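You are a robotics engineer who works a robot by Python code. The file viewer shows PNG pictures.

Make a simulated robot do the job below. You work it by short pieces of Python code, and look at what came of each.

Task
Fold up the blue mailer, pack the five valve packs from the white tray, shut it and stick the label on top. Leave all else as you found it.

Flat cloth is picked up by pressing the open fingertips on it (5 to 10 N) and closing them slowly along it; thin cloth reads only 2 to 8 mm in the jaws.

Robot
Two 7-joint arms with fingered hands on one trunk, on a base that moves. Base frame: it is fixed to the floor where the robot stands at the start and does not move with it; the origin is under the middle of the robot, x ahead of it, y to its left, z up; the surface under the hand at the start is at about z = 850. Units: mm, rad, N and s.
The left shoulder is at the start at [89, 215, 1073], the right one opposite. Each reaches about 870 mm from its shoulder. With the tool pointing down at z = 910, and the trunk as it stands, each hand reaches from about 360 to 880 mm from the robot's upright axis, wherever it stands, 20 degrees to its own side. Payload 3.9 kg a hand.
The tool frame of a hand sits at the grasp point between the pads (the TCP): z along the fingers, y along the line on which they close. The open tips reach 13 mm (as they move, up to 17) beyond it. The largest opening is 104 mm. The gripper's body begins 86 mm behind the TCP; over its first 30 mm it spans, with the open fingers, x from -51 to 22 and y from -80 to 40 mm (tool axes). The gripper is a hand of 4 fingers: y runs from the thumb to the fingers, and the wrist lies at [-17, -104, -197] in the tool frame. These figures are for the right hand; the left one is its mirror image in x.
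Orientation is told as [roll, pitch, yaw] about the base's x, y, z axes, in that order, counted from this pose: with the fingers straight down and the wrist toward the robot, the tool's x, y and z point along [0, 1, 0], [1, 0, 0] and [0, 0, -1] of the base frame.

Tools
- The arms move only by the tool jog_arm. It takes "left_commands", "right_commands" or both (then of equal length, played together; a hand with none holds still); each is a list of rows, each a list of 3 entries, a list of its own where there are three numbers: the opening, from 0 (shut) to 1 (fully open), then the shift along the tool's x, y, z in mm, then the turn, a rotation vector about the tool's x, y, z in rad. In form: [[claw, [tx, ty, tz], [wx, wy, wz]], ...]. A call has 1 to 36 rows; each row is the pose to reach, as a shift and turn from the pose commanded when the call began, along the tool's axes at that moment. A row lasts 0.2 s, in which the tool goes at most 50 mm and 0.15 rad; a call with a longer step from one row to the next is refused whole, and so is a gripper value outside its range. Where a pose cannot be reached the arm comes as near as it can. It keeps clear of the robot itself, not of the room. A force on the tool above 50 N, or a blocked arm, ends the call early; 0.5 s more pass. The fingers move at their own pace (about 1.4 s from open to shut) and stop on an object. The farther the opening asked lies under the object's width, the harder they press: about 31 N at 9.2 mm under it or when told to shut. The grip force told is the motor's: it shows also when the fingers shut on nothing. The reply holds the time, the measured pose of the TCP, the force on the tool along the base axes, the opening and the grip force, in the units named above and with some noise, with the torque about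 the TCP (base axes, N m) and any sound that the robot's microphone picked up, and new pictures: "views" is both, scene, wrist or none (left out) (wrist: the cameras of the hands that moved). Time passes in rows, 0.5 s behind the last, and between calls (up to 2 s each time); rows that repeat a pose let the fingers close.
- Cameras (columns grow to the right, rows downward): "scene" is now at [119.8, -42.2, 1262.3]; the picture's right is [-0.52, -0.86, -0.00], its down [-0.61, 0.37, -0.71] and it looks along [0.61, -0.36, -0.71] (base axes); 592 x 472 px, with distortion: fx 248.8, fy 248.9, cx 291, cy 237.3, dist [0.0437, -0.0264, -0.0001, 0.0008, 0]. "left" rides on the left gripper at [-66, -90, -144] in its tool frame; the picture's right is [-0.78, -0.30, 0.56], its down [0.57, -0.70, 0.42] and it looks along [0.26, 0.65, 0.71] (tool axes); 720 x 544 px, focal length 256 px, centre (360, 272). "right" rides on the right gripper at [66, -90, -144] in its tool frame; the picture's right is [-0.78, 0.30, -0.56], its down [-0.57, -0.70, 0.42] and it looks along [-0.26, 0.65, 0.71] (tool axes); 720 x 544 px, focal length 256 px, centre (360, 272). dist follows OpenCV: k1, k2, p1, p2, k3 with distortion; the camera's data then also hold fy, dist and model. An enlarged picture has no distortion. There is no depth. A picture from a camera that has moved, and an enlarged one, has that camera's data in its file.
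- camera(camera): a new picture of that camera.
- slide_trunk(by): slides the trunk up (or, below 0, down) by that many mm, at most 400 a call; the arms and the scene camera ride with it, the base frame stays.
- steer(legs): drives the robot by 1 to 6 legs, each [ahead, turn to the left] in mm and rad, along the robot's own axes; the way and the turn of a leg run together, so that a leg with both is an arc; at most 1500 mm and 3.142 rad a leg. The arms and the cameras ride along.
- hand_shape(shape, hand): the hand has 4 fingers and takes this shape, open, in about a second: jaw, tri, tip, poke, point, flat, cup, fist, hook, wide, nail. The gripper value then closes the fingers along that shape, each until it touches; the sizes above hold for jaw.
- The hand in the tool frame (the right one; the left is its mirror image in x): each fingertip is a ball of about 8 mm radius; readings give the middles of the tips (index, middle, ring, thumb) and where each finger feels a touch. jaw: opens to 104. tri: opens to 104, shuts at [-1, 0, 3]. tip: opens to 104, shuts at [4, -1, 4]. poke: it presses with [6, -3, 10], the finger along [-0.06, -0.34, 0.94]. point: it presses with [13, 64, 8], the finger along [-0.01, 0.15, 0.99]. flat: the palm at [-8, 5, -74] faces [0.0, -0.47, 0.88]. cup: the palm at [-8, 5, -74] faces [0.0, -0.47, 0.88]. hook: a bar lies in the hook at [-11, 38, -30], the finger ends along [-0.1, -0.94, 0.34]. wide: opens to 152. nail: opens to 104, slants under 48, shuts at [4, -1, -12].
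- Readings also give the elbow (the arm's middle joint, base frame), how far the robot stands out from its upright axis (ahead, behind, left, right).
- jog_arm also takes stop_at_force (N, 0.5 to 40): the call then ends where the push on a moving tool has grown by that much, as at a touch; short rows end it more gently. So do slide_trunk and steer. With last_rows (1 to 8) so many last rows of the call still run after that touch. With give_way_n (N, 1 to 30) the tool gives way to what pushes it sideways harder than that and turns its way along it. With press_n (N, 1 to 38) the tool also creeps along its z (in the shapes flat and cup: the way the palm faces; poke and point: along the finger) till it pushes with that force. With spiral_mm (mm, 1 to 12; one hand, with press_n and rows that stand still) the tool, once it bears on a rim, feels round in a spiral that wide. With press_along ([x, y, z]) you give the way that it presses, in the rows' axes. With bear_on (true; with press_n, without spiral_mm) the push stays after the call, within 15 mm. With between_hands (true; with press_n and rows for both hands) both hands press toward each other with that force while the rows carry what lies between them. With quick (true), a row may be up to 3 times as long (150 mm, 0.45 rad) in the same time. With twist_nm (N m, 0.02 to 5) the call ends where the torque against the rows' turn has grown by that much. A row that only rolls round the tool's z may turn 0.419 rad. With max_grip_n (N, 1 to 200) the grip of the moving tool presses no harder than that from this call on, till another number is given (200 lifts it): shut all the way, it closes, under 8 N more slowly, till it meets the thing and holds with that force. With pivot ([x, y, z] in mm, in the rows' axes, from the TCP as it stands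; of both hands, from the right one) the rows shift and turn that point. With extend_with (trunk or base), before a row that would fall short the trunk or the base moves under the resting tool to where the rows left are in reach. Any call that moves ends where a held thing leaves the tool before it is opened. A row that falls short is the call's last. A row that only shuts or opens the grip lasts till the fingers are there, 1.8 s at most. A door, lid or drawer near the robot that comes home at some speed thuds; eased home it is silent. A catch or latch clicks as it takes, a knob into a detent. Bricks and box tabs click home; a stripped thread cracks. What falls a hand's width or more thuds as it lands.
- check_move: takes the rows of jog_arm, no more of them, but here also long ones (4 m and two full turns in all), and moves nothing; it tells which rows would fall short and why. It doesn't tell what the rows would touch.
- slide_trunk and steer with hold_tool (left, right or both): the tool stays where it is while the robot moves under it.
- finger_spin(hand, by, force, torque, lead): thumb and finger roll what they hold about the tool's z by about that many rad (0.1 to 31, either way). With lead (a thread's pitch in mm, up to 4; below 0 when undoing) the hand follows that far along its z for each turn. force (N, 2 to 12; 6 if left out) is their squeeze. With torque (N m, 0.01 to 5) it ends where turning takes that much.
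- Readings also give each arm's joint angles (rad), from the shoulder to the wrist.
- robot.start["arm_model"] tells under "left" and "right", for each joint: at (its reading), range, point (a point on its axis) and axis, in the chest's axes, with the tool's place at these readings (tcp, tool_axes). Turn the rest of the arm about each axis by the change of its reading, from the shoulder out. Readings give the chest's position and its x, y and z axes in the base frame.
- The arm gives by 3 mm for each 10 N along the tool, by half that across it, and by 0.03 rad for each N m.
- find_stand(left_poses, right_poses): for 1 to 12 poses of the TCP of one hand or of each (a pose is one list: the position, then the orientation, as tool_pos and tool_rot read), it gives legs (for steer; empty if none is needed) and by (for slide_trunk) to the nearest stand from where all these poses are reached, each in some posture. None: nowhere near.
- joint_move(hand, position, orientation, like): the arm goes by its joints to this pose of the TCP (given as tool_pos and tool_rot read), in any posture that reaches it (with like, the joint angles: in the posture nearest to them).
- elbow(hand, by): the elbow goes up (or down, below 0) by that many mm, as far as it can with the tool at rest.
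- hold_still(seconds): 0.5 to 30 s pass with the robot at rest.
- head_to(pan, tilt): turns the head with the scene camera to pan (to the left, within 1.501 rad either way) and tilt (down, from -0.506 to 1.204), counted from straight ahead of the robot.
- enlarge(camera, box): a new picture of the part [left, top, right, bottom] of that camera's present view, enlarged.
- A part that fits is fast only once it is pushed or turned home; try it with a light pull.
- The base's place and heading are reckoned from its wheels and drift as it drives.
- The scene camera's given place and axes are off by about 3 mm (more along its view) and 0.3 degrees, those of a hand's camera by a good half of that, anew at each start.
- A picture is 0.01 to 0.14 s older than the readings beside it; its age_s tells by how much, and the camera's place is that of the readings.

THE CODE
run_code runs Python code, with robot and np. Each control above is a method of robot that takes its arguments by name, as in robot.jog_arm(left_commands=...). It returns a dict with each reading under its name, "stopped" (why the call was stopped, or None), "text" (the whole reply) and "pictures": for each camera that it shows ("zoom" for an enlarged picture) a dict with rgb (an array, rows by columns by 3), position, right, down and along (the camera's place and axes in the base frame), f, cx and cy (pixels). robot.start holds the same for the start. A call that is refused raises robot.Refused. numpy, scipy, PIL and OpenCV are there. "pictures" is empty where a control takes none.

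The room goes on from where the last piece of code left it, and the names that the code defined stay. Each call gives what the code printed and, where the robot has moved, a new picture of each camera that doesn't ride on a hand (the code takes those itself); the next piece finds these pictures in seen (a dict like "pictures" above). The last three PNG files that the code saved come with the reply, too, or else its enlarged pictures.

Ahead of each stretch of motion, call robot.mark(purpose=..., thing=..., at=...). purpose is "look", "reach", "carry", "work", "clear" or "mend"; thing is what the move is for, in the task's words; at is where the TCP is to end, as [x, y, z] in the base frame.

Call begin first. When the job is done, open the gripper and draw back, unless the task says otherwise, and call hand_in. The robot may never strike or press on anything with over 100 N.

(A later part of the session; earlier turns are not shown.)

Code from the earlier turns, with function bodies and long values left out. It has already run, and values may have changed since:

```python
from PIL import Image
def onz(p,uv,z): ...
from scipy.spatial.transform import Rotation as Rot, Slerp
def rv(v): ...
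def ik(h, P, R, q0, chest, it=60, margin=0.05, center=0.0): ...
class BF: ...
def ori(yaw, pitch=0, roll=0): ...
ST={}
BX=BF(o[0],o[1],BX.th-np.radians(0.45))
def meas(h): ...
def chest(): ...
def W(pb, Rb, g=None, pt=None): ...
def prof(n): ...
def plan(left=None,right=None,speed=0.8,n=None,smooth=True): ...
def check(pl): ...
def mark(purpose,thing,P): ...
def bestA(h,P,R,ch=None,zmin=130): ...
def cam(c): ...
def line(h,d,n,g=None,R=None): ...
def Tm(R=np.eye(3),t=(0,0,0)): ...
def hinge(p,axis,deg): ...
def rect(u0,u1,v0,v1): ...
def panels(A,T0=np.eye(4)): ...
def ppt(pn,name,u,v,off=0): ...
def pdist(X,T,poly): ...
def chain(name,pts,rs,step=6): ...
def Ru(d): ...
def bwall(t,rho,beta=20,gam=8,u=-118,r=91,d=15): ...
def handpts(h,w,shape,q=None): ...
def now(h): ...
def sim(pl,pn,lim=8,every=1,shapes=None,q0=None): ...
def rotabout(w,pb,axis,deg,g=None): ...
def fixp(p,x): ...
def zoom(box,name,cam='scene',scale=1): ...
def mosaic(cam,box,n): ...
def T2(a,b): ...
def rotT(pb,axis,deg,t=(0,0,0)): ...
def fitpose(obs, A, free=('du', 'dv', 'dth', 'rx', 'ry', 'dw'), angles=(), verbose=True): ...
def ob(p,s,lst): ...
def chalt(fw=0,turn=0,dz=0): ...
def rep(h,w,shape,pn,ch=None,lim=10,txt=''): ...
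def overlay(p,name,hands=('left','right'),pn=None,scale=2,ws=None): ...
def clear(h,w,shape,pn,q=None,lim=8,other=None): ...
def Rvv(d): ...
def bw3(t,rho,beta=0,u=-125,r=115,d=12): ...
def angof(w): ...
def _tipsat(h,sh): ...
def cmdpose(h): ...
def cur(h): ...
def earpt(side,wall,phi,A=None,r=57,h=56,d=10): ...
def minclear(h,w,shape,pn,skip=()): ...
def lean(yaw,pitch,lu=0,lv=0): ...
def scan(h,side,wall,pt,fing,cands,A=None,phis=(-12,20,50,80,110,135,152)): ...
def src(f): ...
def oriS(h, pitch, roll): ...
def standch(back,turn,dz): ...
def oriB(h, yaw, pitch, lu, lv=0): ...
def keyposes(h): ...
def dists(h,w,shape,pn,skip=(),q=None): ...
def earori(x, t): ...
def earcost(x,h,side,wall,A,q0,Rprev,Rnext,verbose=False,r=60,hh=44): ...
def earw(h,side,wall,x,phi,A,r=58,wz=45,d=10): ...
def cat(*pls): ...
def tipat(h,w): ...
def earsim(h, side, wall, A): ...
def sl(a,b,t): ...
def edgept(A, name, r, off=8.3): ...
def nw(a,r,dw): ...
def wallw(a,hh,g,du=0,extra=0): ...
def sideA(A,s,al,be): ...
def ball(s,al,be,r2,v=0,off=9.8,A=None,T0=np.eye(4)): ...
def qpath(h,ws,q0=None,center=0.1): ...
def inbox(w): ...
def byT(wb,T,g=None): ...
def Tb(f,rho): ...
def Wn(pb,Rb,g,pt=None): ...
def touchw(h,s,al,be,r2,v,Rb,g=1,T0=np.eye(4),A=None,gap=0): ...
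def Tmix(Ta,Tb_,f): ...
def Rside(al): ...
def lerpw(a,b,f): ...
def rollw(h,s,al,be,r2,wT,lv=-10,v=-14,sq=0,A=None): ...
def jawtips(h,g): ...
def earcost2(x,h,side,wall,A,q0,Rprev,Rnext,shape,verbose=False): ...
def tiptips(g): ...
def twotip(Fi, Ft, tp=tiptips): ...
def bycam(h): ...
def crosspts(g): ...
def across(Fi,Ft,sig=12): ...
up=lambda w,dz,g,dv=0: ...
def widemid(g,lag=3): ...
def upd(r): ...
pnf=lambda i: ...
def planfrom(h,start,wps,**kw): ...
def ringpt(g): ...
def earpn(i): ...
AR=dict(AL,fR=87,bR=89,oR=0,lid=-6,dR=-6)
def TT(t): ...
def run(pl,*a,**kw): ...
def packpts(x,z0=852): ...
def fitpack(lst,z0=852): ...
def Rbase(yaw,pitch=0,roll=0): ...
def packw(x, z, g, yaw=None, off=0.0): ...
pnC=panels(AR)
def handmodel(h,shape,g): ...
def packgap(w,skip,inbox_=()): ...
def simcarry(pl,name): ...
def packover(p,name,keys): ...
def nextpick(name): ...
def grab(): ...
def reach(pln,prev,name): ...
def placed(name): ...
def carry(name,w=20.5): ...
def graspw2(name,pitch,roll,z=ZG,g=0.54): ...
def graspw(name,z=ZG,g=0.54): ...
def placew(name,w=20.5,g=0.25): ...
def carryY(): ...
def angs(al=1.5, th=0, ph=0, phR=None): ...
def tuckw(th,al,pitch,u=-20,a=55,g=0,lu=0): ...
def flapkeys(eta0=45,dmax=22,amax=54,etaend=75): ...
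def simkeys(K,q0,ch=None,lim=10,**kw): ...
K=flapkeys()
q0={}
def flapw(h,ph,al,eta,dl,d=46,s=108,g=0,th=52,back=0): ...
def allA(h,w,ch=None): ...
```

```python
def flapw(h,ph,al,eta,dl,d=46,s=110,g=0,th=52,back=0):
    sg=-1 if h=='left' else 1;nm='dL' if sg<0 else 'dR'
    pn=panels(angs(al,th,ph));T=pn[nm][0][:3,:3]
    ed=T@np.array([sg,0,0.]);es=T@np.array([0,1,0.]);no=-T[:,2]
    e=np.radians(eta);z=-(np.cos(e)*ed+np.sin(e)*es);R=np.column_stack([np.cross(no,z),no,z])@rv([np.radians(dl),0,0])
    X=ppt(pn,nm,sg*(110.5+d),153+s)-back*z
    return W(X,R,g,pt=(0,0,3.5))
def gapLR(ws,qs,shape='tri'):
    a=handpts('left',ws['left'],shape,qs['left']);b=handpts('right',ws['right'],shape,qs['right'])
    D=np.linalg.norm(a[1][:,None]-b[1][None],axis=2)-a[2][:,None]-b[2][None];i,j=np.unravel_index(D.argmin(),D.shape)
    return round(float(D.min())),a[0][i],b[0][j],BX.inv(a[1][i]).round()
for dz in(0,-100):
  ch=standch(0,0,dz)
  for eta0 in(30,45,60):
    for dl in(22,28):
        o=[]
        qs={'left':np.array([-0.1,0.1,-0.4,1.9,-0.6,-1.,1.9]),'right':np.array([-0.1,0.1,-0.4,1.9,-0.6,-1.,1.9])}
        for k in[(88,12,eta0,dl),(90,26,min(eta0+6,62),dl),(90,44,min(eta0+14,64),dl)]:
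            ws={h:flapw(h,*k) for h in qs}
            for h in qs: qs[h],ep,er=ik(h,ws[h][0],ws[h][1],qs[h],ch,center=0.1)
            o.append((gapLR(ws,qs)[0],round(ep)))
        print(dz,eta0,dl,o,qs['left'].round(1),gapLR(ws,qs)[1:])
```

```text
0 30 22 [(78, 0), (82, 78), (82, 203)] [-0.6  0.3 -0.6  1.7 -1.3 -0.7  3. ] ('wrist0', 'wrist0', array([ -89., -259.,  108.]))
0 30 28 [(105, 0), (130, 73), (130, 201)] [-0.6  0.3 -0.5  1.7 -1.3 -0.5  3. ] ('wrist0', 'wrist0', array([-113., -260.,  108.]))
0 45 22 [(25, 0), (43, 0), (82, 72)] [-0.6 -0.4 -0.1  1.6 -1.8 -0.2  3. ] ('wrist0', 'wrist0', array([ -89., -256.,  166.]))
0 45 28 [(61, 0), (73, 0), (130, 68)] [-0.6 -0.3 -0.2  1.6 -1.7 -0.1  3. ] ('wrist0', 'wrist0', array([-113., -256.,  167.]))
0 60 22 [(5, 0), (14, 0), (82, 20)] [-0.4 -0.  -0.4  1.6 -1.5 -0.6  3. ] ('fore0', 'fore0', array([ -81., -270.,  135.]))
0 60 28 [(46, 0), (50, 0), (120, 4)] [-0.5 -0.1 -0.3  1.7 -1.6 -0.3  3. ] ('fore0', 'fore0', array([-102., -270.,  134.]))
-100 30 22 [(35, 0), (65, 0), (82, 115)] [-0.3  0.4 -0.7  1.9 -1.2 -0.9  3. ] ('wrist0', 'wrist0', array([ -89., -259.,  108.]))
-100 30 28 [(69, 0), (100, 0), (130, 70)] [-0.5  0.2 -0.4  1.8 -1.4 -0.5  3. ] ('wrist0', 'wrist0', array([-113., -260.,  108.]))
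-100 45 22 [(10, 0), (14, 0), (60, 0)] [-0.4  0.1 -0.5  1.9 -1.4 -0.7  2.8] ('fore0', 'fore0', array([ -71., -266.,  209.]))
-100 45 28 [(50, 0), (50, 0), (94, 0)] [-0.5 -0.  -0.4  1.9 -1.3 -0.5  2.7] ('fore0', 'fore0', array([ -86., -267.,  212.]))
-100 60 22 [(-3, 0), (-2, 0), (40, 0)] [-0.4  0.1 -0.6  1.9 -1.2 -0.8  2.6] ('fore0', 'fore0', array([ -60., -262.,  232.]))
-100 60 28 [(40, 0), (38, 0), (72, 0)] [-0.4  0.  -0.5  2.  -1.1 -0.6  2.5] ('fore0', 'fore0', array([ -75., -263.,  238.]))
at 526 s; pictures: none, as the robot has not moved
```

```python
def flapw(h,ph,al,eta,dl,g=0,d=44,s=113,th=52,back=0,out=0,ctr=False):
    sg=-1 if h=='left' else 1;nm='dL' if sg<0 else 'dR'
    pn=panels(angs(al,th,ph));T=pn[nm][0][:3,:3]
    ed=T@np.array([sg,0,0.]);es=T@np.array([0,1,0.]);no=-T[:,2]
    e=np.radians(eta);z=-(np.cos(e)*ed+np.sin(e)*es);R=np.column_stack([np.cross(no,z),no,z])@rv([np.radians(dl),0,0])
    roll=8*np.radians(max(dl-12,0))
    X=ppt(pn,nm,sg*(110.5+d-roll*0.7),153+s-roll*0.7)-back*z+out*no
    if g==0 or ctr: return W(X,R,g,pt=(0,0,3.5))
    return W(X+no*8.7,R,g,pt=(0,8+52*g,4))
def simkeys(K,q0,shapes,ch=None,lim=10,**kw):
    ch=ch or chest();qs=dict(q0)
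    for k in K:
        ws={h:flapw(h,*k,**kw) for h in qs};ep={}
        for h in qs: qs[h],ep[h],er=ik(h,ws[h][0],ws[h][1],qs[h],ch,center=0.1)
        pn=panels(angs(k[1],52,k[0]))
        for h in qs:
            o='left' if h=='right' else 'right'
            print(list(k),h[0],np.round(qs[h],1),'SHORT %.0f'%ep[h] if ep[h]>1 else '',clear(h,ws[h],shapes[h],pn,qs[h],lim,handpts(o,ws[o],shapes[o],qs[o])))
K=[(0,1,42,0,0),(30,1,42,-3,0),(65,3,42,12,0),(80,4,43,28,.15),(92,10,46,44,.25),(93,25,55,48,.27),(93,40,64,52,.27),(93,55,73,55,.27)]
q0={}
for h in('left','right'):
    w=flapw(h,*K[0]);b=bestA(h,w[0],w[1]);q0[h]=b[1]
simkeys(K,q0,{'left':'tri','right':'jaw'},lim=10)
```

```text
[0, 1, 42, 0, 0] l [ 0.2  0.6 -0.2  1.7  1.1 -0.9  0.4]  dL/thumb0:-2 dL/index0:-2 dL/middle0:-2 dL/middle1:5 dL/index1:6
[0, 1, 42, 0, 0] r [ 0.2  0.5 -0.2  1.7  1.  -0.9  0.5]  dR/thumb0:-2 dR/middle0:-2 dR/index0:-2 dR/ring:-2 dR/middle1:4 dR/index1:5
[30, 1, 42, -3, 0] l [-0.   0.2 -0.3  1.9  0.1 -0.8  1.2]  dL/thumb0:-2 dL/middle0:-2 dL/index0:-2 dL/middle1:4 dL/index1:6
[30, 1, 42, -3, 0] r [-0.   0.2 -0.3  1.9 -0.  -0.8  1.2]  dR/thumb0:-2 dR/middle0:-2 dR/index0:-2 dR/ring:-2 dR/middle1:4 dR/index1:5
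[65, 3, 42, 12, 0] l [-0.1 -0.  -0.4  1.9 -0.5 -0.9  1.7]  dL/thumb0:-3 dL/index0:-2 dL/middle0:-2 dL/thumb1:7 dL/middle1:8 dL/index1:8
[65, 3, 42, 12, 0] r [-0.1 -0.  -0.4  1.9 -0.6 -0.9  1.8]  dR/thumb0:-3 dR/ring:-2 dR/middle0:-2 dR/index0:-2 dR/thumb1:7 dR/middle1:8 dR/index1:8
[80, 4, 43, 28, 0.15] l [-0.1  0.  -0.4  2.  -0.4 -1.   1.9]  dL/index0:-1 dL/middle0:-1 dL/thumb0:8
[80, 4, 43, 28, 0.15] r [-0.1  0.  -0.5  1.9 -0.5 -1.   2. ]  dR/ring:-1 dR/index0:-1 dR/middle0:-1 dR/thumb0:8
[92, 10, 46, 44, 0.25] l [-0.2  0.1 -0.4  2.  -0.2 -0.9  2. ]  dL/middle0:-1 dL/index0:-1
[92, 10, 46, 44, 0.25] r [-0.2  0.1 -0.5  2.  -0.3 -0.9  2. ]  dR/middle0:-1 dR/ring:-1 dR/index0:-1
[93, 25, 55, 48, 0.27] l [-0.3  0.1 -0.4  2.  -0.2 -0.6  1.9]  dL/middle0:-1 dL/index0:-1
[93, 25, 55, 48, 0.27] r [-0.3  0.1 -0.5  2.  -0.4 -0.6  2. ]  dR/middle0:-1 dR/index0:-1 dR/ring:-1
[93, 40, 64, 52, 0.27] l [-0.4  0.1 -0.4  1.9 -0.1 -0.3  1.9]  dL/index0:-1 dL/middle0:-1
[93, 40, 64, 52, 0.27] r [-0.4  0.1 -0.4  1.9 -0.3 -0.3  2. ]  dR/index0:-1 dR/middle0:-1 dR/ring:-0
[93, 55, 73, 55, 0.27] l [-0.4  0.2 -0.4  1.8 -0.  -0.   1.8]  dL/middle0:-1 dL/index0:-1 tuck/thumb1:8 sL/middle0:9
[93, 55, 73, 55, 0.27] r [-0.4  0.1 -0.4  1.7 -0.2 -0.   1.9]  oR/ring:-9 sR/ring:-8 iR/ring:-8 fR/ring:-6 dR/index0:-1 dR/middle0:-1 dR/ring:0
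at 526 s; pictures: none, as the robot has not moved
```

```python
qs0={'left':np.array([-0.4,0.1,-0.4,1.9,-0.1,-0.3,1.9]),'right':np.array([-0.4,0.1,-0.4,1.9,-0.3,-0.3,2.])}
for eta in(73,85,100):
    for dl in(45,60,75):
        simkeys([(93,55,eta,dl,.2)],qs0,{'left':'tri','right':'tri'},lim=10)
```

```text
[93, 55, 73, 45, 0.2] l [-0.5 -0.1 -0.3  1.8 -0.3 -0.1  1.7]  dL/index0:-1 dL/middle0:-1 tuck/thumb1:4 tuck/thumb2:4 dL/thumb0:8 oL/ring:9 sL/middle0:9
[93, 55, 73, 45, 0.2] r [-0.5 -0.2 -0.3  1.7 -0.5 -0.   1.8]  dR/middle0:-1 dR/index0:-1 tuck/thumb1:4 tuck/thumb2:4 dR/thumb0:8 oR/ring:9 sR/middle0:9
[93, 55, 73, 60, 0.2] l [-0.3  0.3 -0.5  1.8  0.1 -0.   1.8]  dL/middle0:-1 dL/index0:-1 dL/thumb0:5 sL/middle0:9
[93, 55, 73, 60, 0.2] r [-0.4  0.2 -0.5  1.7 -0.1 -0.   1.9]  dR/index0:-1 dR/middle0:-1 dR/thumb0:5 sR/middle0:9
[93, 55, 73, 75, 0.2] l [-0.1  0.8 -0.7  1.7  0.5  0.2  1.9]  dL/middle0:-1 dL/index0:-1 dL/thumb0:5 sL/middle0:9
[93, 55, 73, 75, 0.2] r [-0.1  0.6 -0.7  1.7  0.3  0.2  2. ]  dR/index0:-1 dR/middle0:-1 dR/thumb0:5 sR/middle0:9
[93, 55, 85, 45, 0.2] l [-0.5 -0.  -0.4  1.9 -0.3 -0.4  1.9]  tuck/thumb1:-6 tuck/thumb2:-3 dL/middle0:-1 dL/index0:-1 tuck/thumb0:6 dL/thumb0:8 sL/middle0:10
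[93, 55, 85, 45, 0.2] r [-0.5 -0.  -0.4  1.8 -0.4 -0.4  2. ]  tuck/thumb1:-6 tuck/thumb2:-3 dR/middle0:-1 dR/index0:-1 tuck/thumb0:6 dR/thumb0:8 sR/middle0:10
[93, 55, 85, 60, 0.2] l [-0.3  0.4 -0.5  1.9  0.2 -0.3  1.9]  dL/middle0:-1 dL/index0:-1 dL/thumb0:4 tuck/thumb1:7 tuck/thumb0:8
[93, 55, 85, 60, 0.2] r [-0.3  0.4 -0.5  1.9  0.1 -0.3  1.9]  dR/index0:-1 dR/middle0:-1 dR/thumb0:4 tuck/thumb1:7 tuck/thumb0:8
[93, 55, 85, 75, 0.2] l [-0.   0.9 -0.8  1.8  0.7  0.   1.9]  dL/middle0:-1 dL/index0:-1 dL/thumb0:4 sL/middle0:10
[93, 55, 85, 75, 0.2] r [-0.1  0.8 -0.7  1.8  0.5 -0.   2. ]  dR/middle0:-1 dR/index0:-1 dR/thumb0:4 sR/middle0:10
[93, 55, 100, 45, 0.2] l [-0.3  0.1 -0.4  2.  -0.1 -0.8  1.9]  tuck/thumb1:-11 tuck/thumb0:-2 dL/index0:-1 dL/middle0:-1 tuck/thumb2:-0 dL/thumb0:7
[93, 55, 100, 45, 0.2] r [-0.3  0.1 -0.5  2.  -0.2 -0.9  2. ]  tuck/thumb1:-11 tuck/thumb0:-2 dR/index0:-1 dR/middle0:-1 tuck/thumb2:-0 dR/thumb0:7
[93, 55, 100, 60, 0.2] l [-0.2  0.5 -0.4  2.   0.4 -0.7  1.9]  dL/middle0:-1 dL/index0:-1 dL/thumb0:1 tuck/thumb0:2 tuck/thumb1:2
[93, 55, 100, 60, 0.2] r [-0.2  0.4 -0.5  2.   0.3 -0.7  2. ]  dR/index0:-1 dR/middle0:-1 dR/thumb0:1 tuck/thumb0:2 tuck/thumb1:2
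[93, 55, 100, 75, 0.2] l [ 0.   0.9 -0.7  1.9  1.  -0.3  1.8]  dL/middle0:-1 dL/index0:-1 dL/thumb0:0
[93, 55, 100, 75, 0.2] r [-0.   0.9 -0.7  1.9  0.8 -0.3  1.9]  dR/middle0:-1 dR/index0:-1 dR/thumb0:0
at 526 s; pictures: none, as the robot has not moved
```

```python
def tuckw(th,al,pitch,u=-20,a=55,g=0,back=0):
    pn=panels(angs(al,th));X=ppt(pn,'tuck',u,304+a);R=ori(0,pitch)
    return W(X-back*R[:,2],R,g,pt=(0,0,3.5))
c=(*cur('left'),0.5);cb=inbox(c)
w0=up(c,2.5,0.5)
wg=tuckw(0,0.5,2,g=0.26)
wps=[W(cb[0]+np.array([1,-1,30]),cb[1],0.5),W((-66,-6,105),cb[1],0.45),W((-48,-4,225),ori(0,8,3),0.35),W((-28,28,318),ori(0,12),0.3),W((-20,64,322),ori(0,6),0.28),tuckw(0,0.5,2,g=0.26,back=17),wg]
pl=cat({'left':[w0]},planfrom('left',w0,wps))
sim(pl,pnC,lim=9);check(pl)
TK=[(0,0.5,2),(12,0.5,20),(30,0,36),(55,0,56),(80,-1,73),(104,-2,85)]
Q=qpath('left',pl['left']+[tuckw(*k) for k in TK])
for k,(q,ep) in zip(TK,Q[-len(TK):]):
    print(k,q.round(2),round(ep),clear('left',tuckw(*k),'tri',panels(angs(k[1],k[0])),q,10))
```

```text
0 l iL/ring:5 base/index0:5 sL/ring:7 base/thumb0:8 table/index0:8 base/middle0:9 bL/ring:9  
1 l iL/ring:7 sL/ring:8  
13 l   [ 0.99  0.68 -1.06  1.81  0.54 -1.41  1.25]
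rows [14]
every row is in reach
left fingertips at the last pose, as now bent (base frame): [[604.0, -290.0, 1133.0], [614.0, -273.0, 1133.0], [594.0, -240.0, 1200.0], [562.0, -257.0, 1132.0]]
(0, 0.5, 2) [ 1.01  0.7  -1.09  1.82  0.57 -1.39  1.27] 0 tuck/thumb0:-2 tuck/middle0:-2 tuck/index0:-2 tuck/index1:5 tuck/middle1:5
(12, 0.5, 20) [ 0.89  0.76 -1.19  1.95  0.1  -1.33  1.47] 0 tuck/thumb0:-2 tuck/index0:-2 tuck/middle0:-2 tuck/middle1:3 tuck/index1:3
(30, 0, 36) [ 0.73  0.74 -1.25  1.95 -0.38 -1.29  1.62] 0 tuck/thumb0:-2 tuck/index0:-2 tuck/middle0:-2 tuck/middle1:3 tuck/index1:3
(55, 0, 56) [ 0.56  0.68 -1.28  1.78 -0.98 -1.26  1.87] 0 tuck/thumb0:-2 tuck/index0:-2 tuck/middle0:-2 tuck/index1:5 tuck/middle1:5
(80, -1, 73) [ 0.48  0.57 -1.27  1.5  -1.42 -1.32  2.15] 0 tuck/thumb0:-2 tuck/index0:-2 tuck/middle0:-2 tuck/index1:6 tuck/middle1:6
(104, -2, 85) [ 0.47  0.44 -1.25  1.19 -1.67 -1.44  2.37] 0 tuck/thumb0:-3 tuck/index0:-2 tuck/middle0:-2 tuck/thumb1:8 tuck/index1:9 tuck/middle1:9
at 526 s; pictures: scene
```

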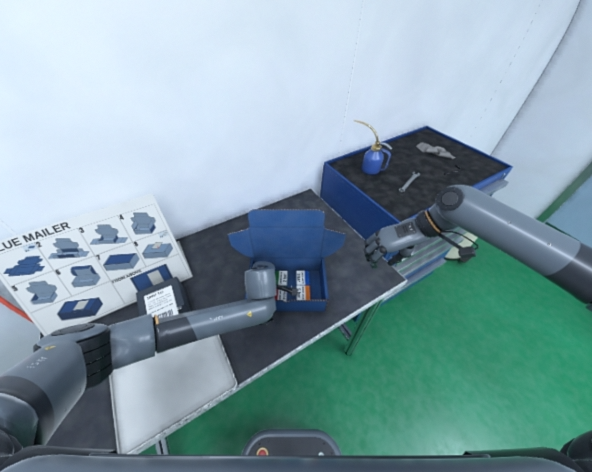

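```python
wps[3]=W((-28,24,320),ori(0,12),0.3);wps[4]=W((-20,62,326),ori(0,6),0.28)
fine=planfrom('left',w0,wps,n=50);sim(fine,pnC,lim=9)
pl=planfrom('left',w0,wps,speed=0.65)
mark('clear','yellow valve pack',pl['left'][3][0])
r=run({'left':[w0]},quiet=True);placed('yellow')
mark('reach','tuck flap of the mailer',wg[0])
r=run(pl)
p=zoom([215,175,375,325],'z2.png',scale=2)
pc=cam('left');Image.fromarray(pc['rgb']).save('l.png')
```

```text
0 l iL/ring:5 sL/ring:7 base/index0:8 bL/ring:9  
1 l iL/ring:6 sL/ring:7  
2 l iL/ring:8  
49 l   [ 1.16  0.79 -1.26  1.84  0.66 -1.3   1.39]
t 530.0 stopped: None
  > left joints allow a turn about the tool's z of: [2.443, -0.873]
  left box [-20.4  72.2 286.2] F [ 0.  -0.4  0.9] open 27.6 grip 0.2 q [ 0.89  0.6  -0.95  1.8   0.46 -1.47  1.16]
  right box [259.7 -29.7 198.9] F [ 0.3 -0.1 -0.6] open 29.3 grip 0.1 q [ 0.54  1.21 -0.66  1.78  1.89 -1.13 -1.22]
at 530 s; pictures: scene, z2.png, l.png
```

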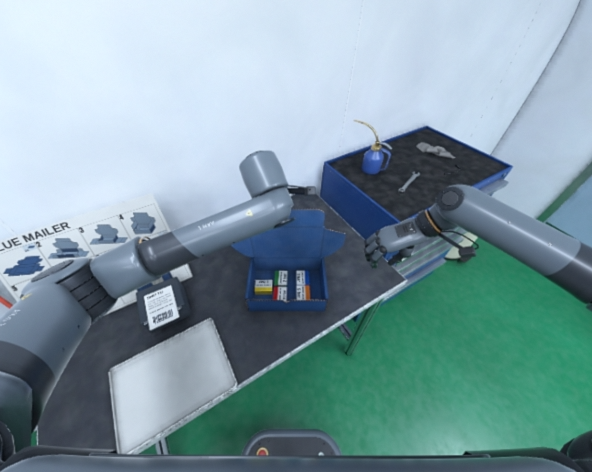

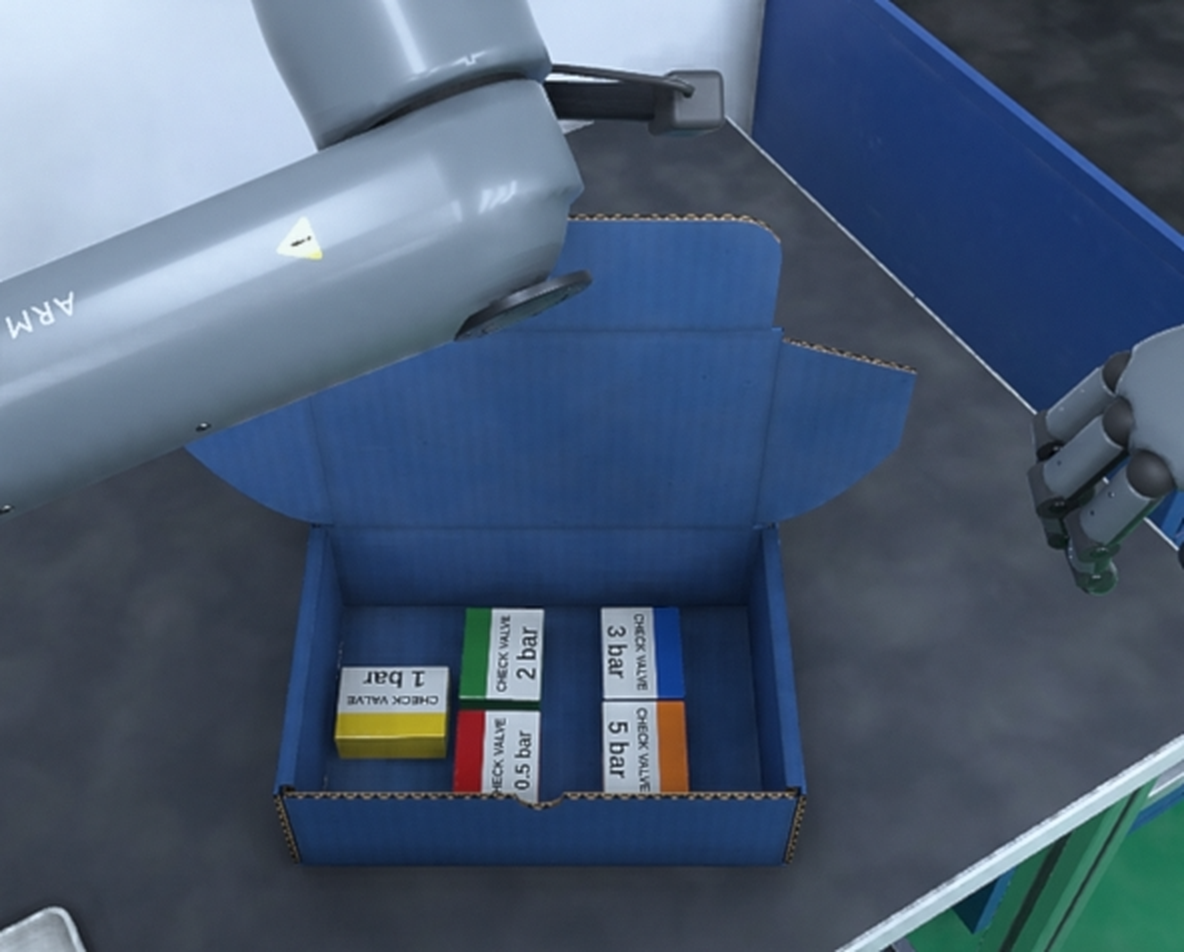

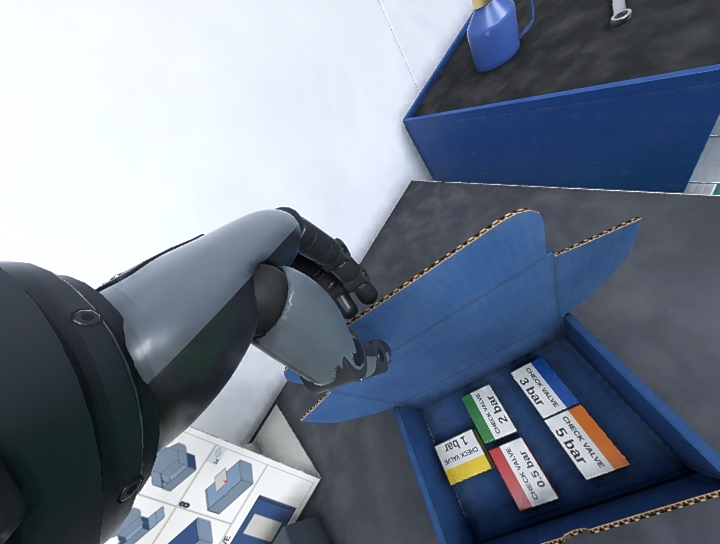

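```python
print([BX.inv(onz(p,np.array(uv)/2,873.5)).round(1)[:2].tolist() for uv in [(340,667),(448,667),(446,737),(336,737)]])
overlay(pc,'o.png',hands=('left',),pn=pnC,scale=1.6)
pS=zoom([170,440,330,544],'s.png',cam='left',scale=1.5)
```

```text
[[-108.1, 22.0], [-50.8, 22.0], [-49.6, -19.6], [-106.1, -19.7]]
at 530 s; pictures: o.png, s.png
```

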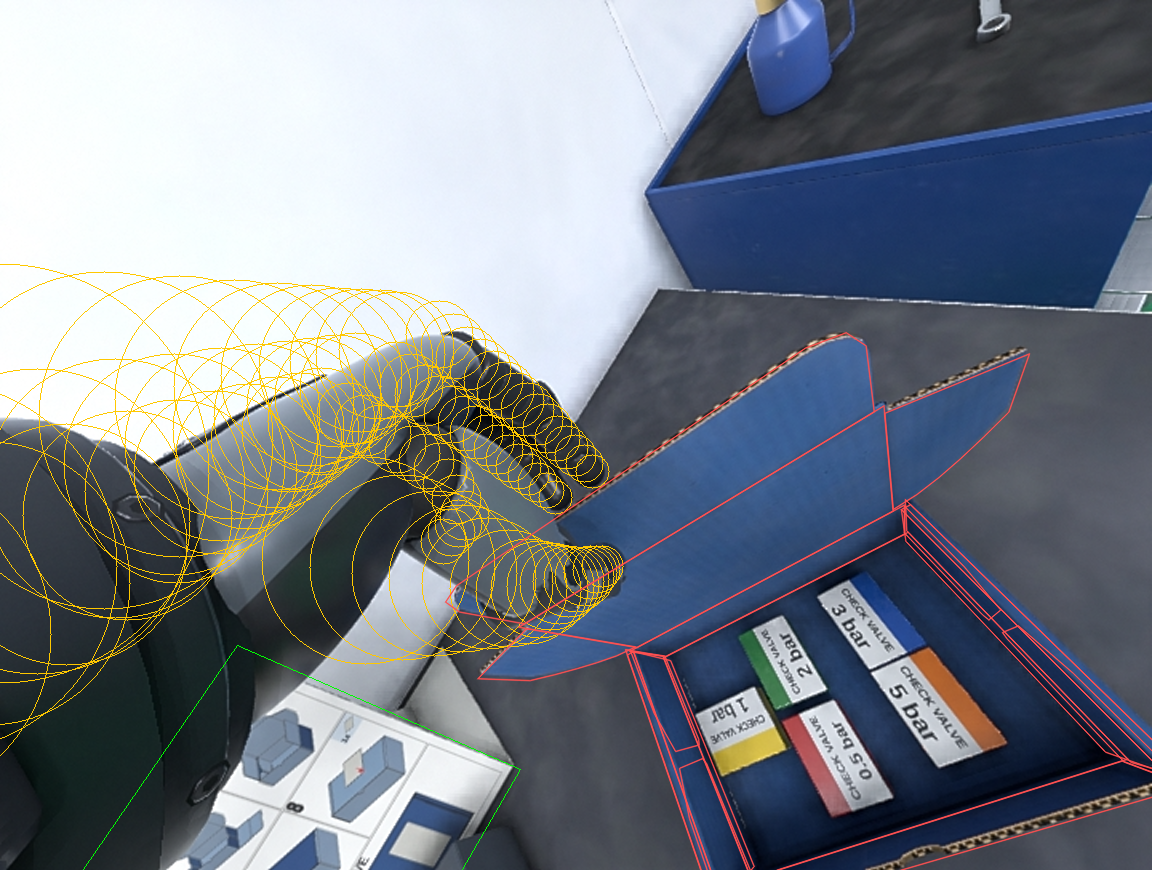

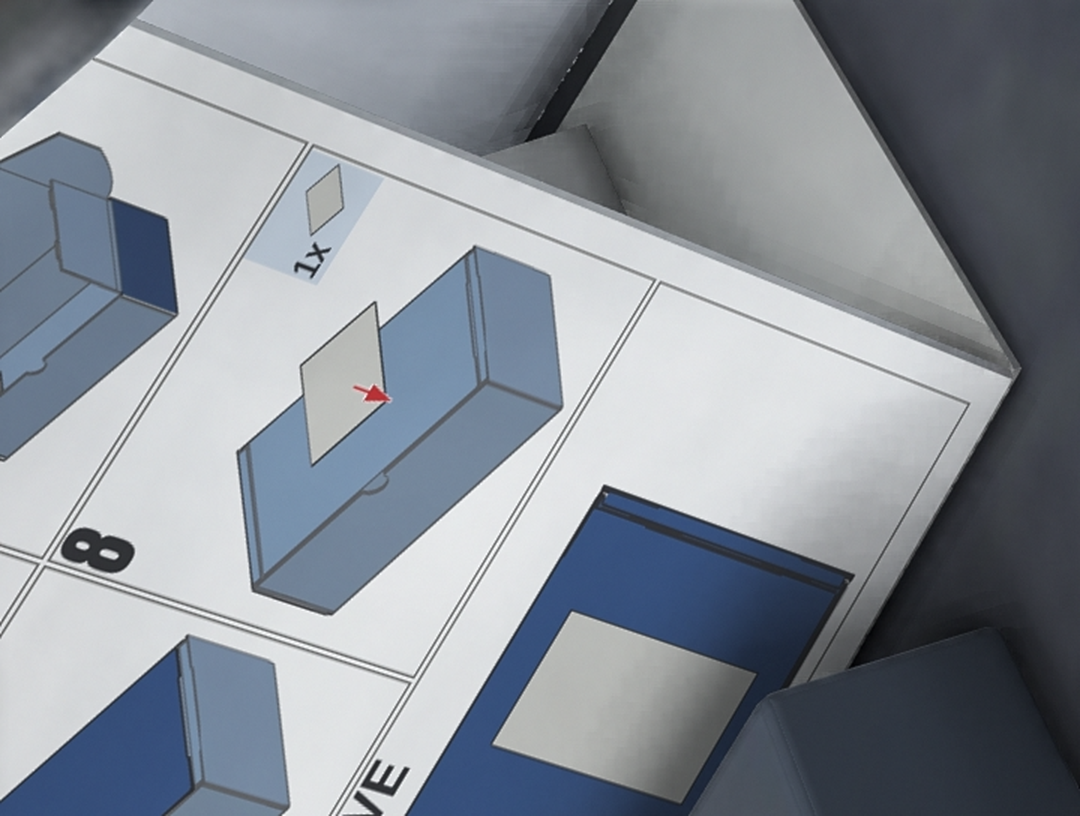

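```python
from scipy.interpolate import PchipInterpolator as PC
def keypath(fn,K,t0,t1,n,ease=True):
    K=np.array(K,float);f=PC(np.arange(len(K)),K)
    fr=prof(n)[0] if ease else np.arange(1,n+1)/n
    return [fn(*f(t0+(t1-t0)*x)) for x in fr]
mark('work','tuck flap of the mailer',tuckw(*TK[-1])[0])
r=run(line('left',(0,0,0),1,g=0),max_grip_n=14)
assert r['left_opening']<6
pl={'left':keypath(tuckw,TK,0,3,10)}
r=run(pl)
p=zoom([215,175,375,325],'z2.png',scale=2)
pc=cam('left');overlay(pc,'o.png',hands=(),pn=panels(angs(0,55)),scale=1.6)
```

```text
t 532.6 stopped: None
  > left joints allow a turn about the tool's z of: [2.443, -0.873]
  left box [-20.3  71.  285.7] F [ 1.  -0.1  1. ] open 0.0 grip 13.9 q [ 0.89  0.6  -0.95  1.8   0.46 -1.47  1.16]
     left_mean force [0.12, -0.33, 0.13]
     left_touch [[-6.0, 0.3, 3.8], [11.7, 0.5, 3.9], None, [-0.1, -3.7, 2.5]]
  right box [259.5 -29.5 198.7] F [ 0.5 -0.2 -0.4] open 29.3 grip 0.1 q [ 0.54  1.21 -0.66  1.78  1.89 -1.13 -1.22]
     right_mean force [0.02, 0.1, -0.03]
t 535.1 stopped: None
  > left joints allow a turn about the tool's z of: [2.443, -1.745]
  left box [-21.   22.6 270.9] F [-2.8 -3.1 11.4] open 0.0 grip 13.7 q [ 0.58  0.7  -1.3   1.8  -0.98 -1.28  1.88]
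     left_touch [[-7.0, 2.9, 2.4], [10.7, 3.9, 2.6], None, [0.6, -1.1, 3.8]]
  right box [257.5 -30.8 199.5] F [-0.7  0.1 -1.2] open 29.3 grip 0.1 q [ 0.54  1.21 -0.66  1.78  1.88 -1.13 -1.23]
at 535 s; pictures: scene, z2.png, o.png
```

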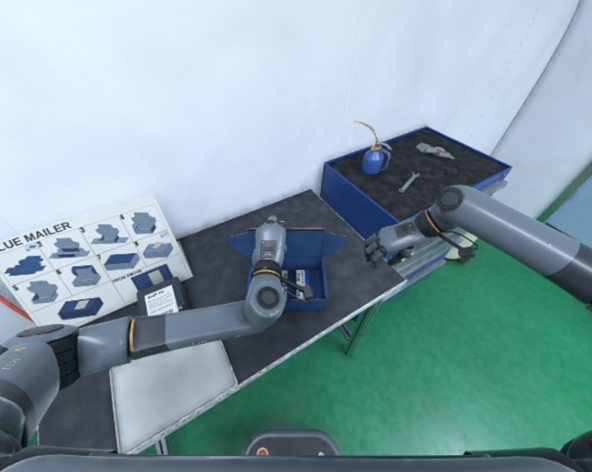

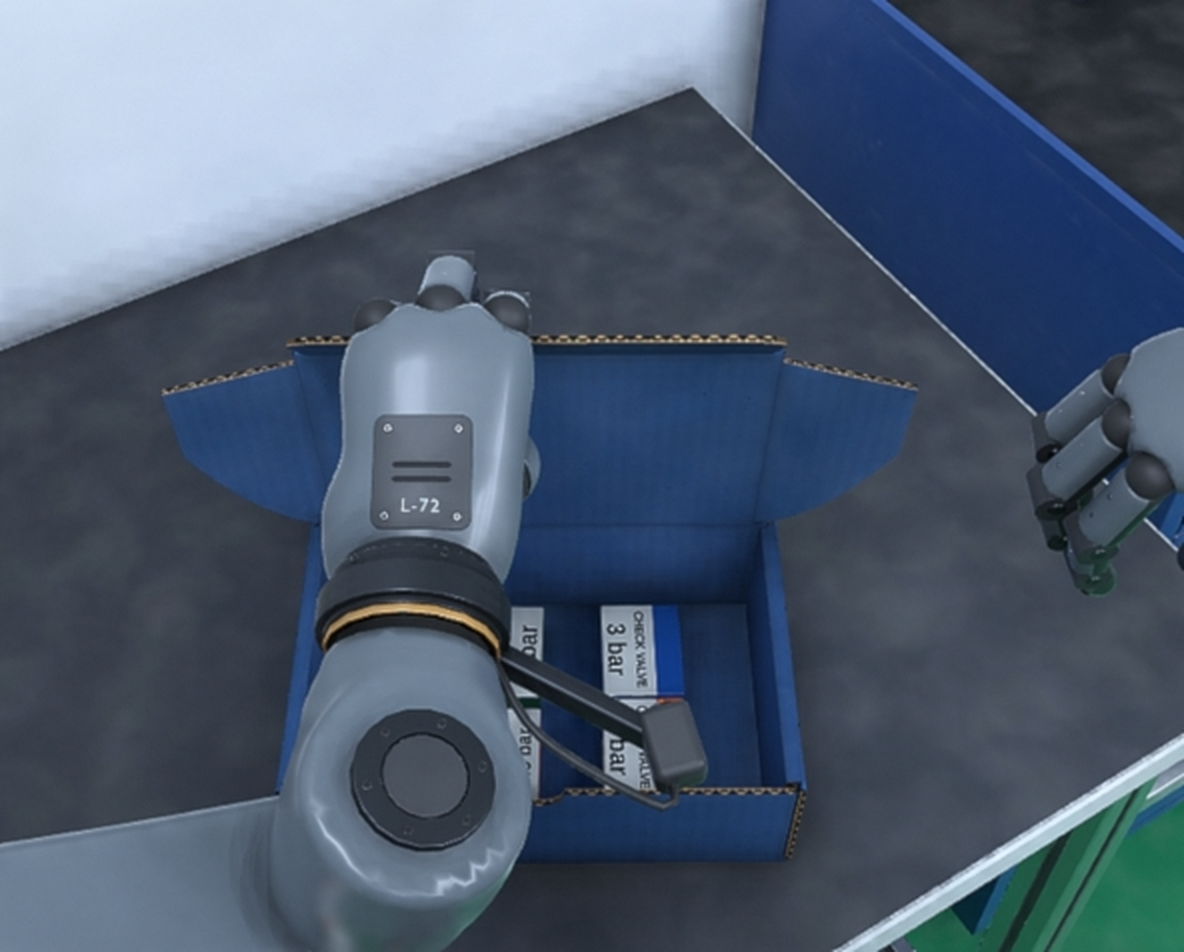

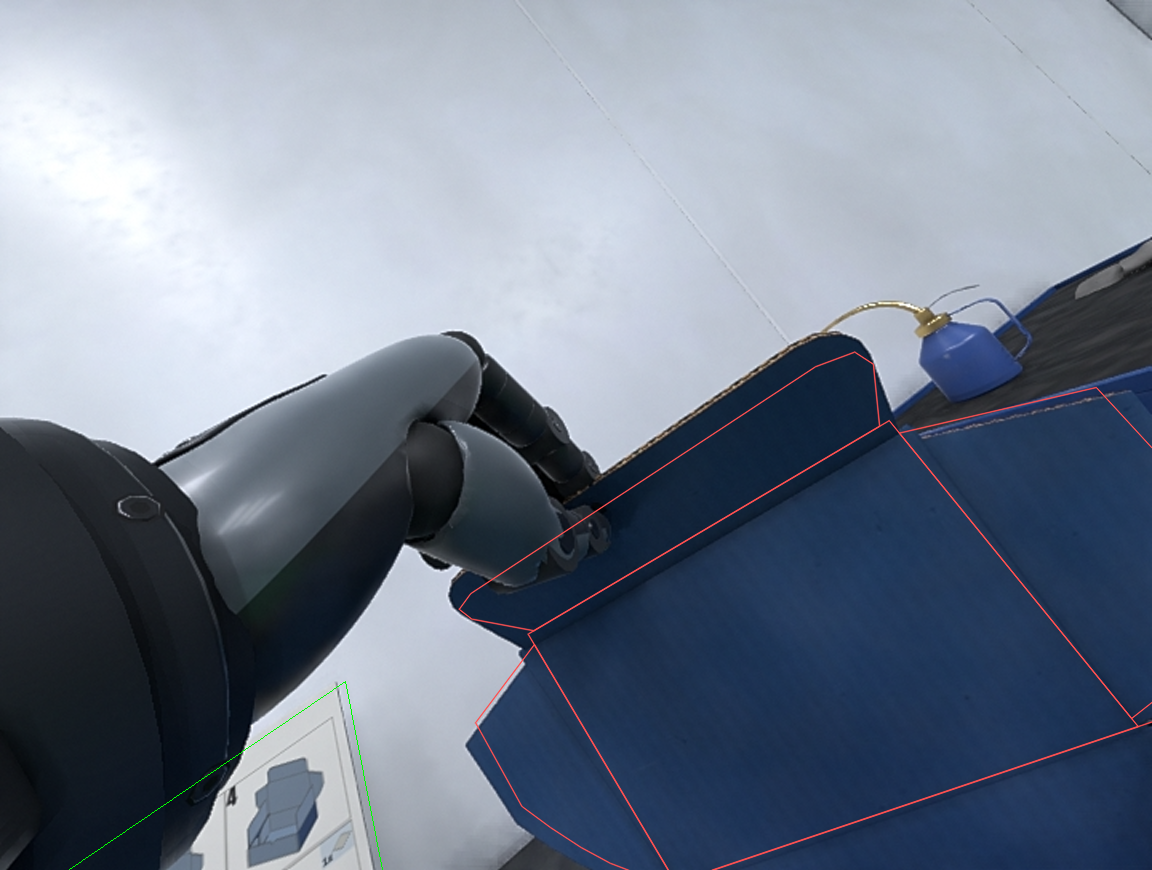

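```python
r=robot.hold_still(seconds=0.5);upd(r);print(r['text'][:1500])
print(inbox(cur('left')+(0,))[0],inbox(meas('left')+(0,))[0],Rot.from_matrix(cur('left')[1].T@meas('left')[1]).as_rotvec())
pc=cam('left');overlay(pc,'o.png',hands=(),pn=panels(angs(4,42)),scale=1.6)
```

```text
clock: 535.8
left_tool_pos: [542.7, -247.3, 1119.8]
left_tool_rot: [-0.008, -0.991, -0.495]
left_force: [-0.4, 3.8, 12.1]
left_mean force: [-0.91, 3.41, 10.67]
left_torque: [0.04, -0.01, 0.02]
left_opening: 0.0
left_finger_force: 14.1
left_shape: tri
left_fingertips: [[-6.8, 6.4, 4.5], [10.7, 8.1, 4.3], [30.2, -4.1, -65.3], [0.4, -6.2, 1.3]]
left_touch: [[-7.7, 3.3, 3.1], [11.1, 3.0, 2.9], -, [-0.2, -1.9, 5.1]]
left_joint angles: [0.576, 0.695, -1.3, 1.799, -0.977, -1.276, 1.88]
left_elbow: [406.6, 210.0, 1190.1]
right_tool_pos: [362.7, -465.1, 1049.7]
right_tool_rot: [-0.087, -0.048, 1.12]
right_force: [-0.9, -0.5, 0.4]
right_mean force: [0.23, 0.26, 0.02]
right_torque: [0.02, -0.03, 0.01]
right_opening: 29.3
right_finger_force: 0.1
right_shape: jaw
right_fingertips: [[8.9, 22.4, 4.1], [-11.0, 21.9, 3.5], [-30.6, 23.0, 0.0], [-0.3, -23.6, 3.2]]
right_joint angles: [0.543, 1.208, -0.658, 1.782, 1.885, -1.133, -1.225]
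right_elbow: [-28.0, -516.7, 1300.2]
trunk travel left (down, up): [-835.0, 105.0]
robot x, y, heading: [17.6, -2.7, -0.488]
stands out: [595.0, 238.0, 436.0, 548.0]
chest position: [19.9, -1.9, 1382.0]
chest axes: [[0.8803, -0.4744, 0.0017], [0.4744, 0.8803, -0.0004], [-0.0013, 0.0012, 1.0]]
head pan, tilt: [0.0, 0.85]
[-20.          27.63904902 261.99087334] [-19.5311983   23.61144449 269.8       ] [-0.01362088 -0.00598539 -0.00128445]
at 536 s; pictures: scene, o.png
```

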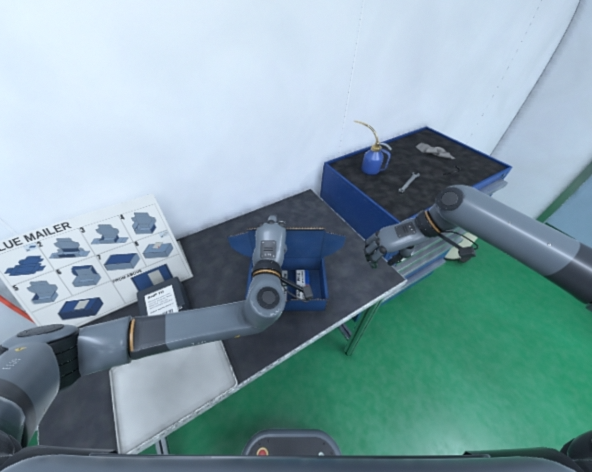

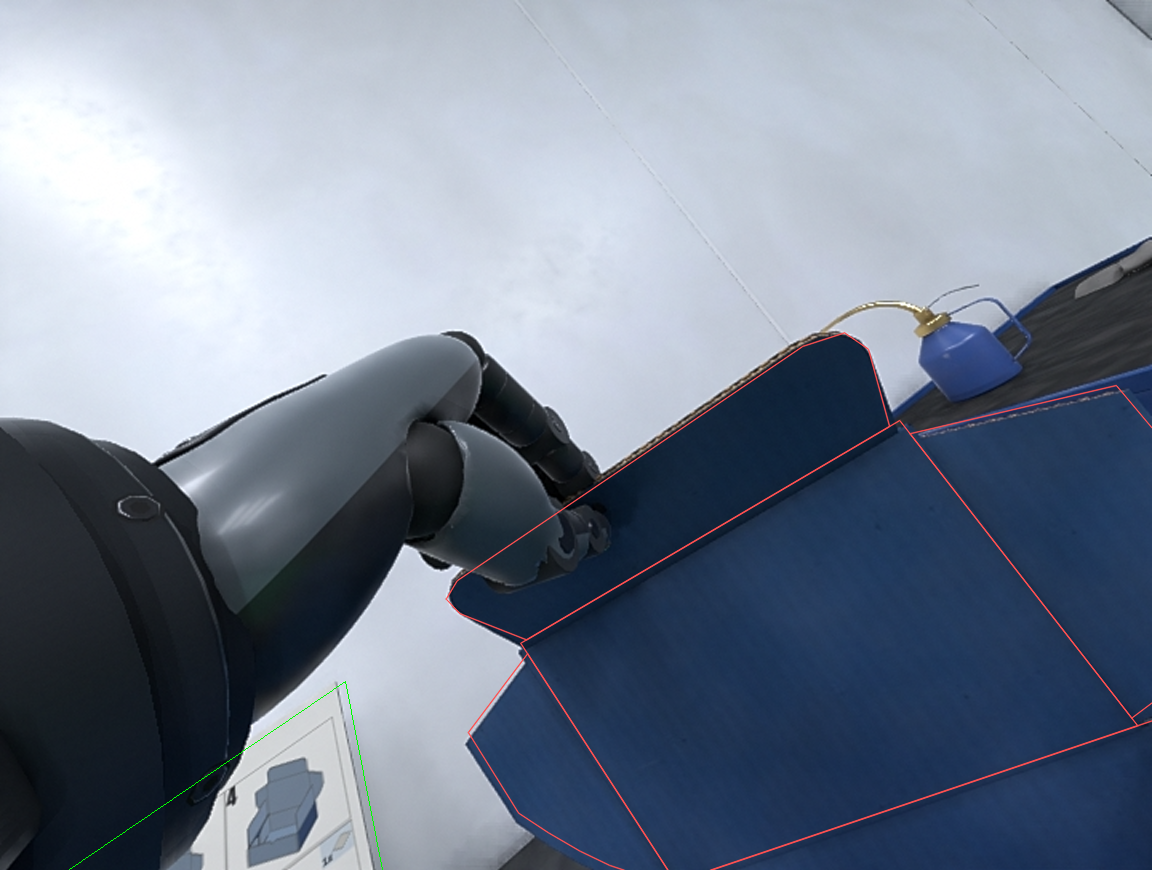

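```python
p=zoom([215,175,375,325],'z2.png',scale=2)
overlay(p,'o.png',hands=(),pn=panels(angs(4,42)),scale=2)
pn=panels(angs(4,42))
wR=W((117.8,-32,60),ori(90,0),0.28)
plR=plan(right=[W((190,-31,150),ori(90,0),0.28),W((122,-32,112),ori(90,0),0.28),W((117.8,-32,88),ori(90,0),0.28),wR])
sim(plR,pn,lim=12);check(plR)
for k in TK[3:]:
    w=tuckw(*k);q=ik('left',w[0],w[1],np.array(ST['left_joint angles']),chest(),center=0.1)[0];qr=qpath('right',plR['right'])[-1][0]
    print(k,clear('left',w,'tri',panels(angs(k[1],k[0])),q,40,handpts('right',wR,'jaw',qr)))
```

```text
6 r oR/thumb0:9 iR/ring:10 iR/index0:10 iR/middle0:10 sR/thumb0:11 fR/thumb0:12  
7 r oR/thumb0:9 iR/ring:10 iR/index0:10 iR/middle0:10 fR/thumb0:12  [ 0.59  0.74 -0.91  1.55  1.47 -0.99 -1.  ]
rows [8]
every row is in reach
right fingertips at the last pose, as now bent (base frame): [[431.0, -318.0, 906.0], [449.0, -327.0, 906.0], [467.0, -336.0, 910.0], [417.0, -362.0, 907.0]]
(55, 0, 56) tuck/thumb0:-2 tuck/index0:-2 tuck/middle0:-2 tuck/index1:5 tuck/middle1:5 tuck/thumb1:12 tuck/ring:17
(80, -1, 73) tuck/thumb0:-2 tuck/index0:-2 tuck/middle0:-2 tuck/index1:6 tuck/middle1:6 tuck/thumb1:10 tuck/ring:18
(104, -2, 85) tuck/thumb0:-3 tuck/index0:-2 tuck/middle0:-2 tuck/thumb1:8 tuck/index1:9 tuck/middle1:9 tuck/ring:19
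at 536 s; pictures: scene, z2.png, o.png
```

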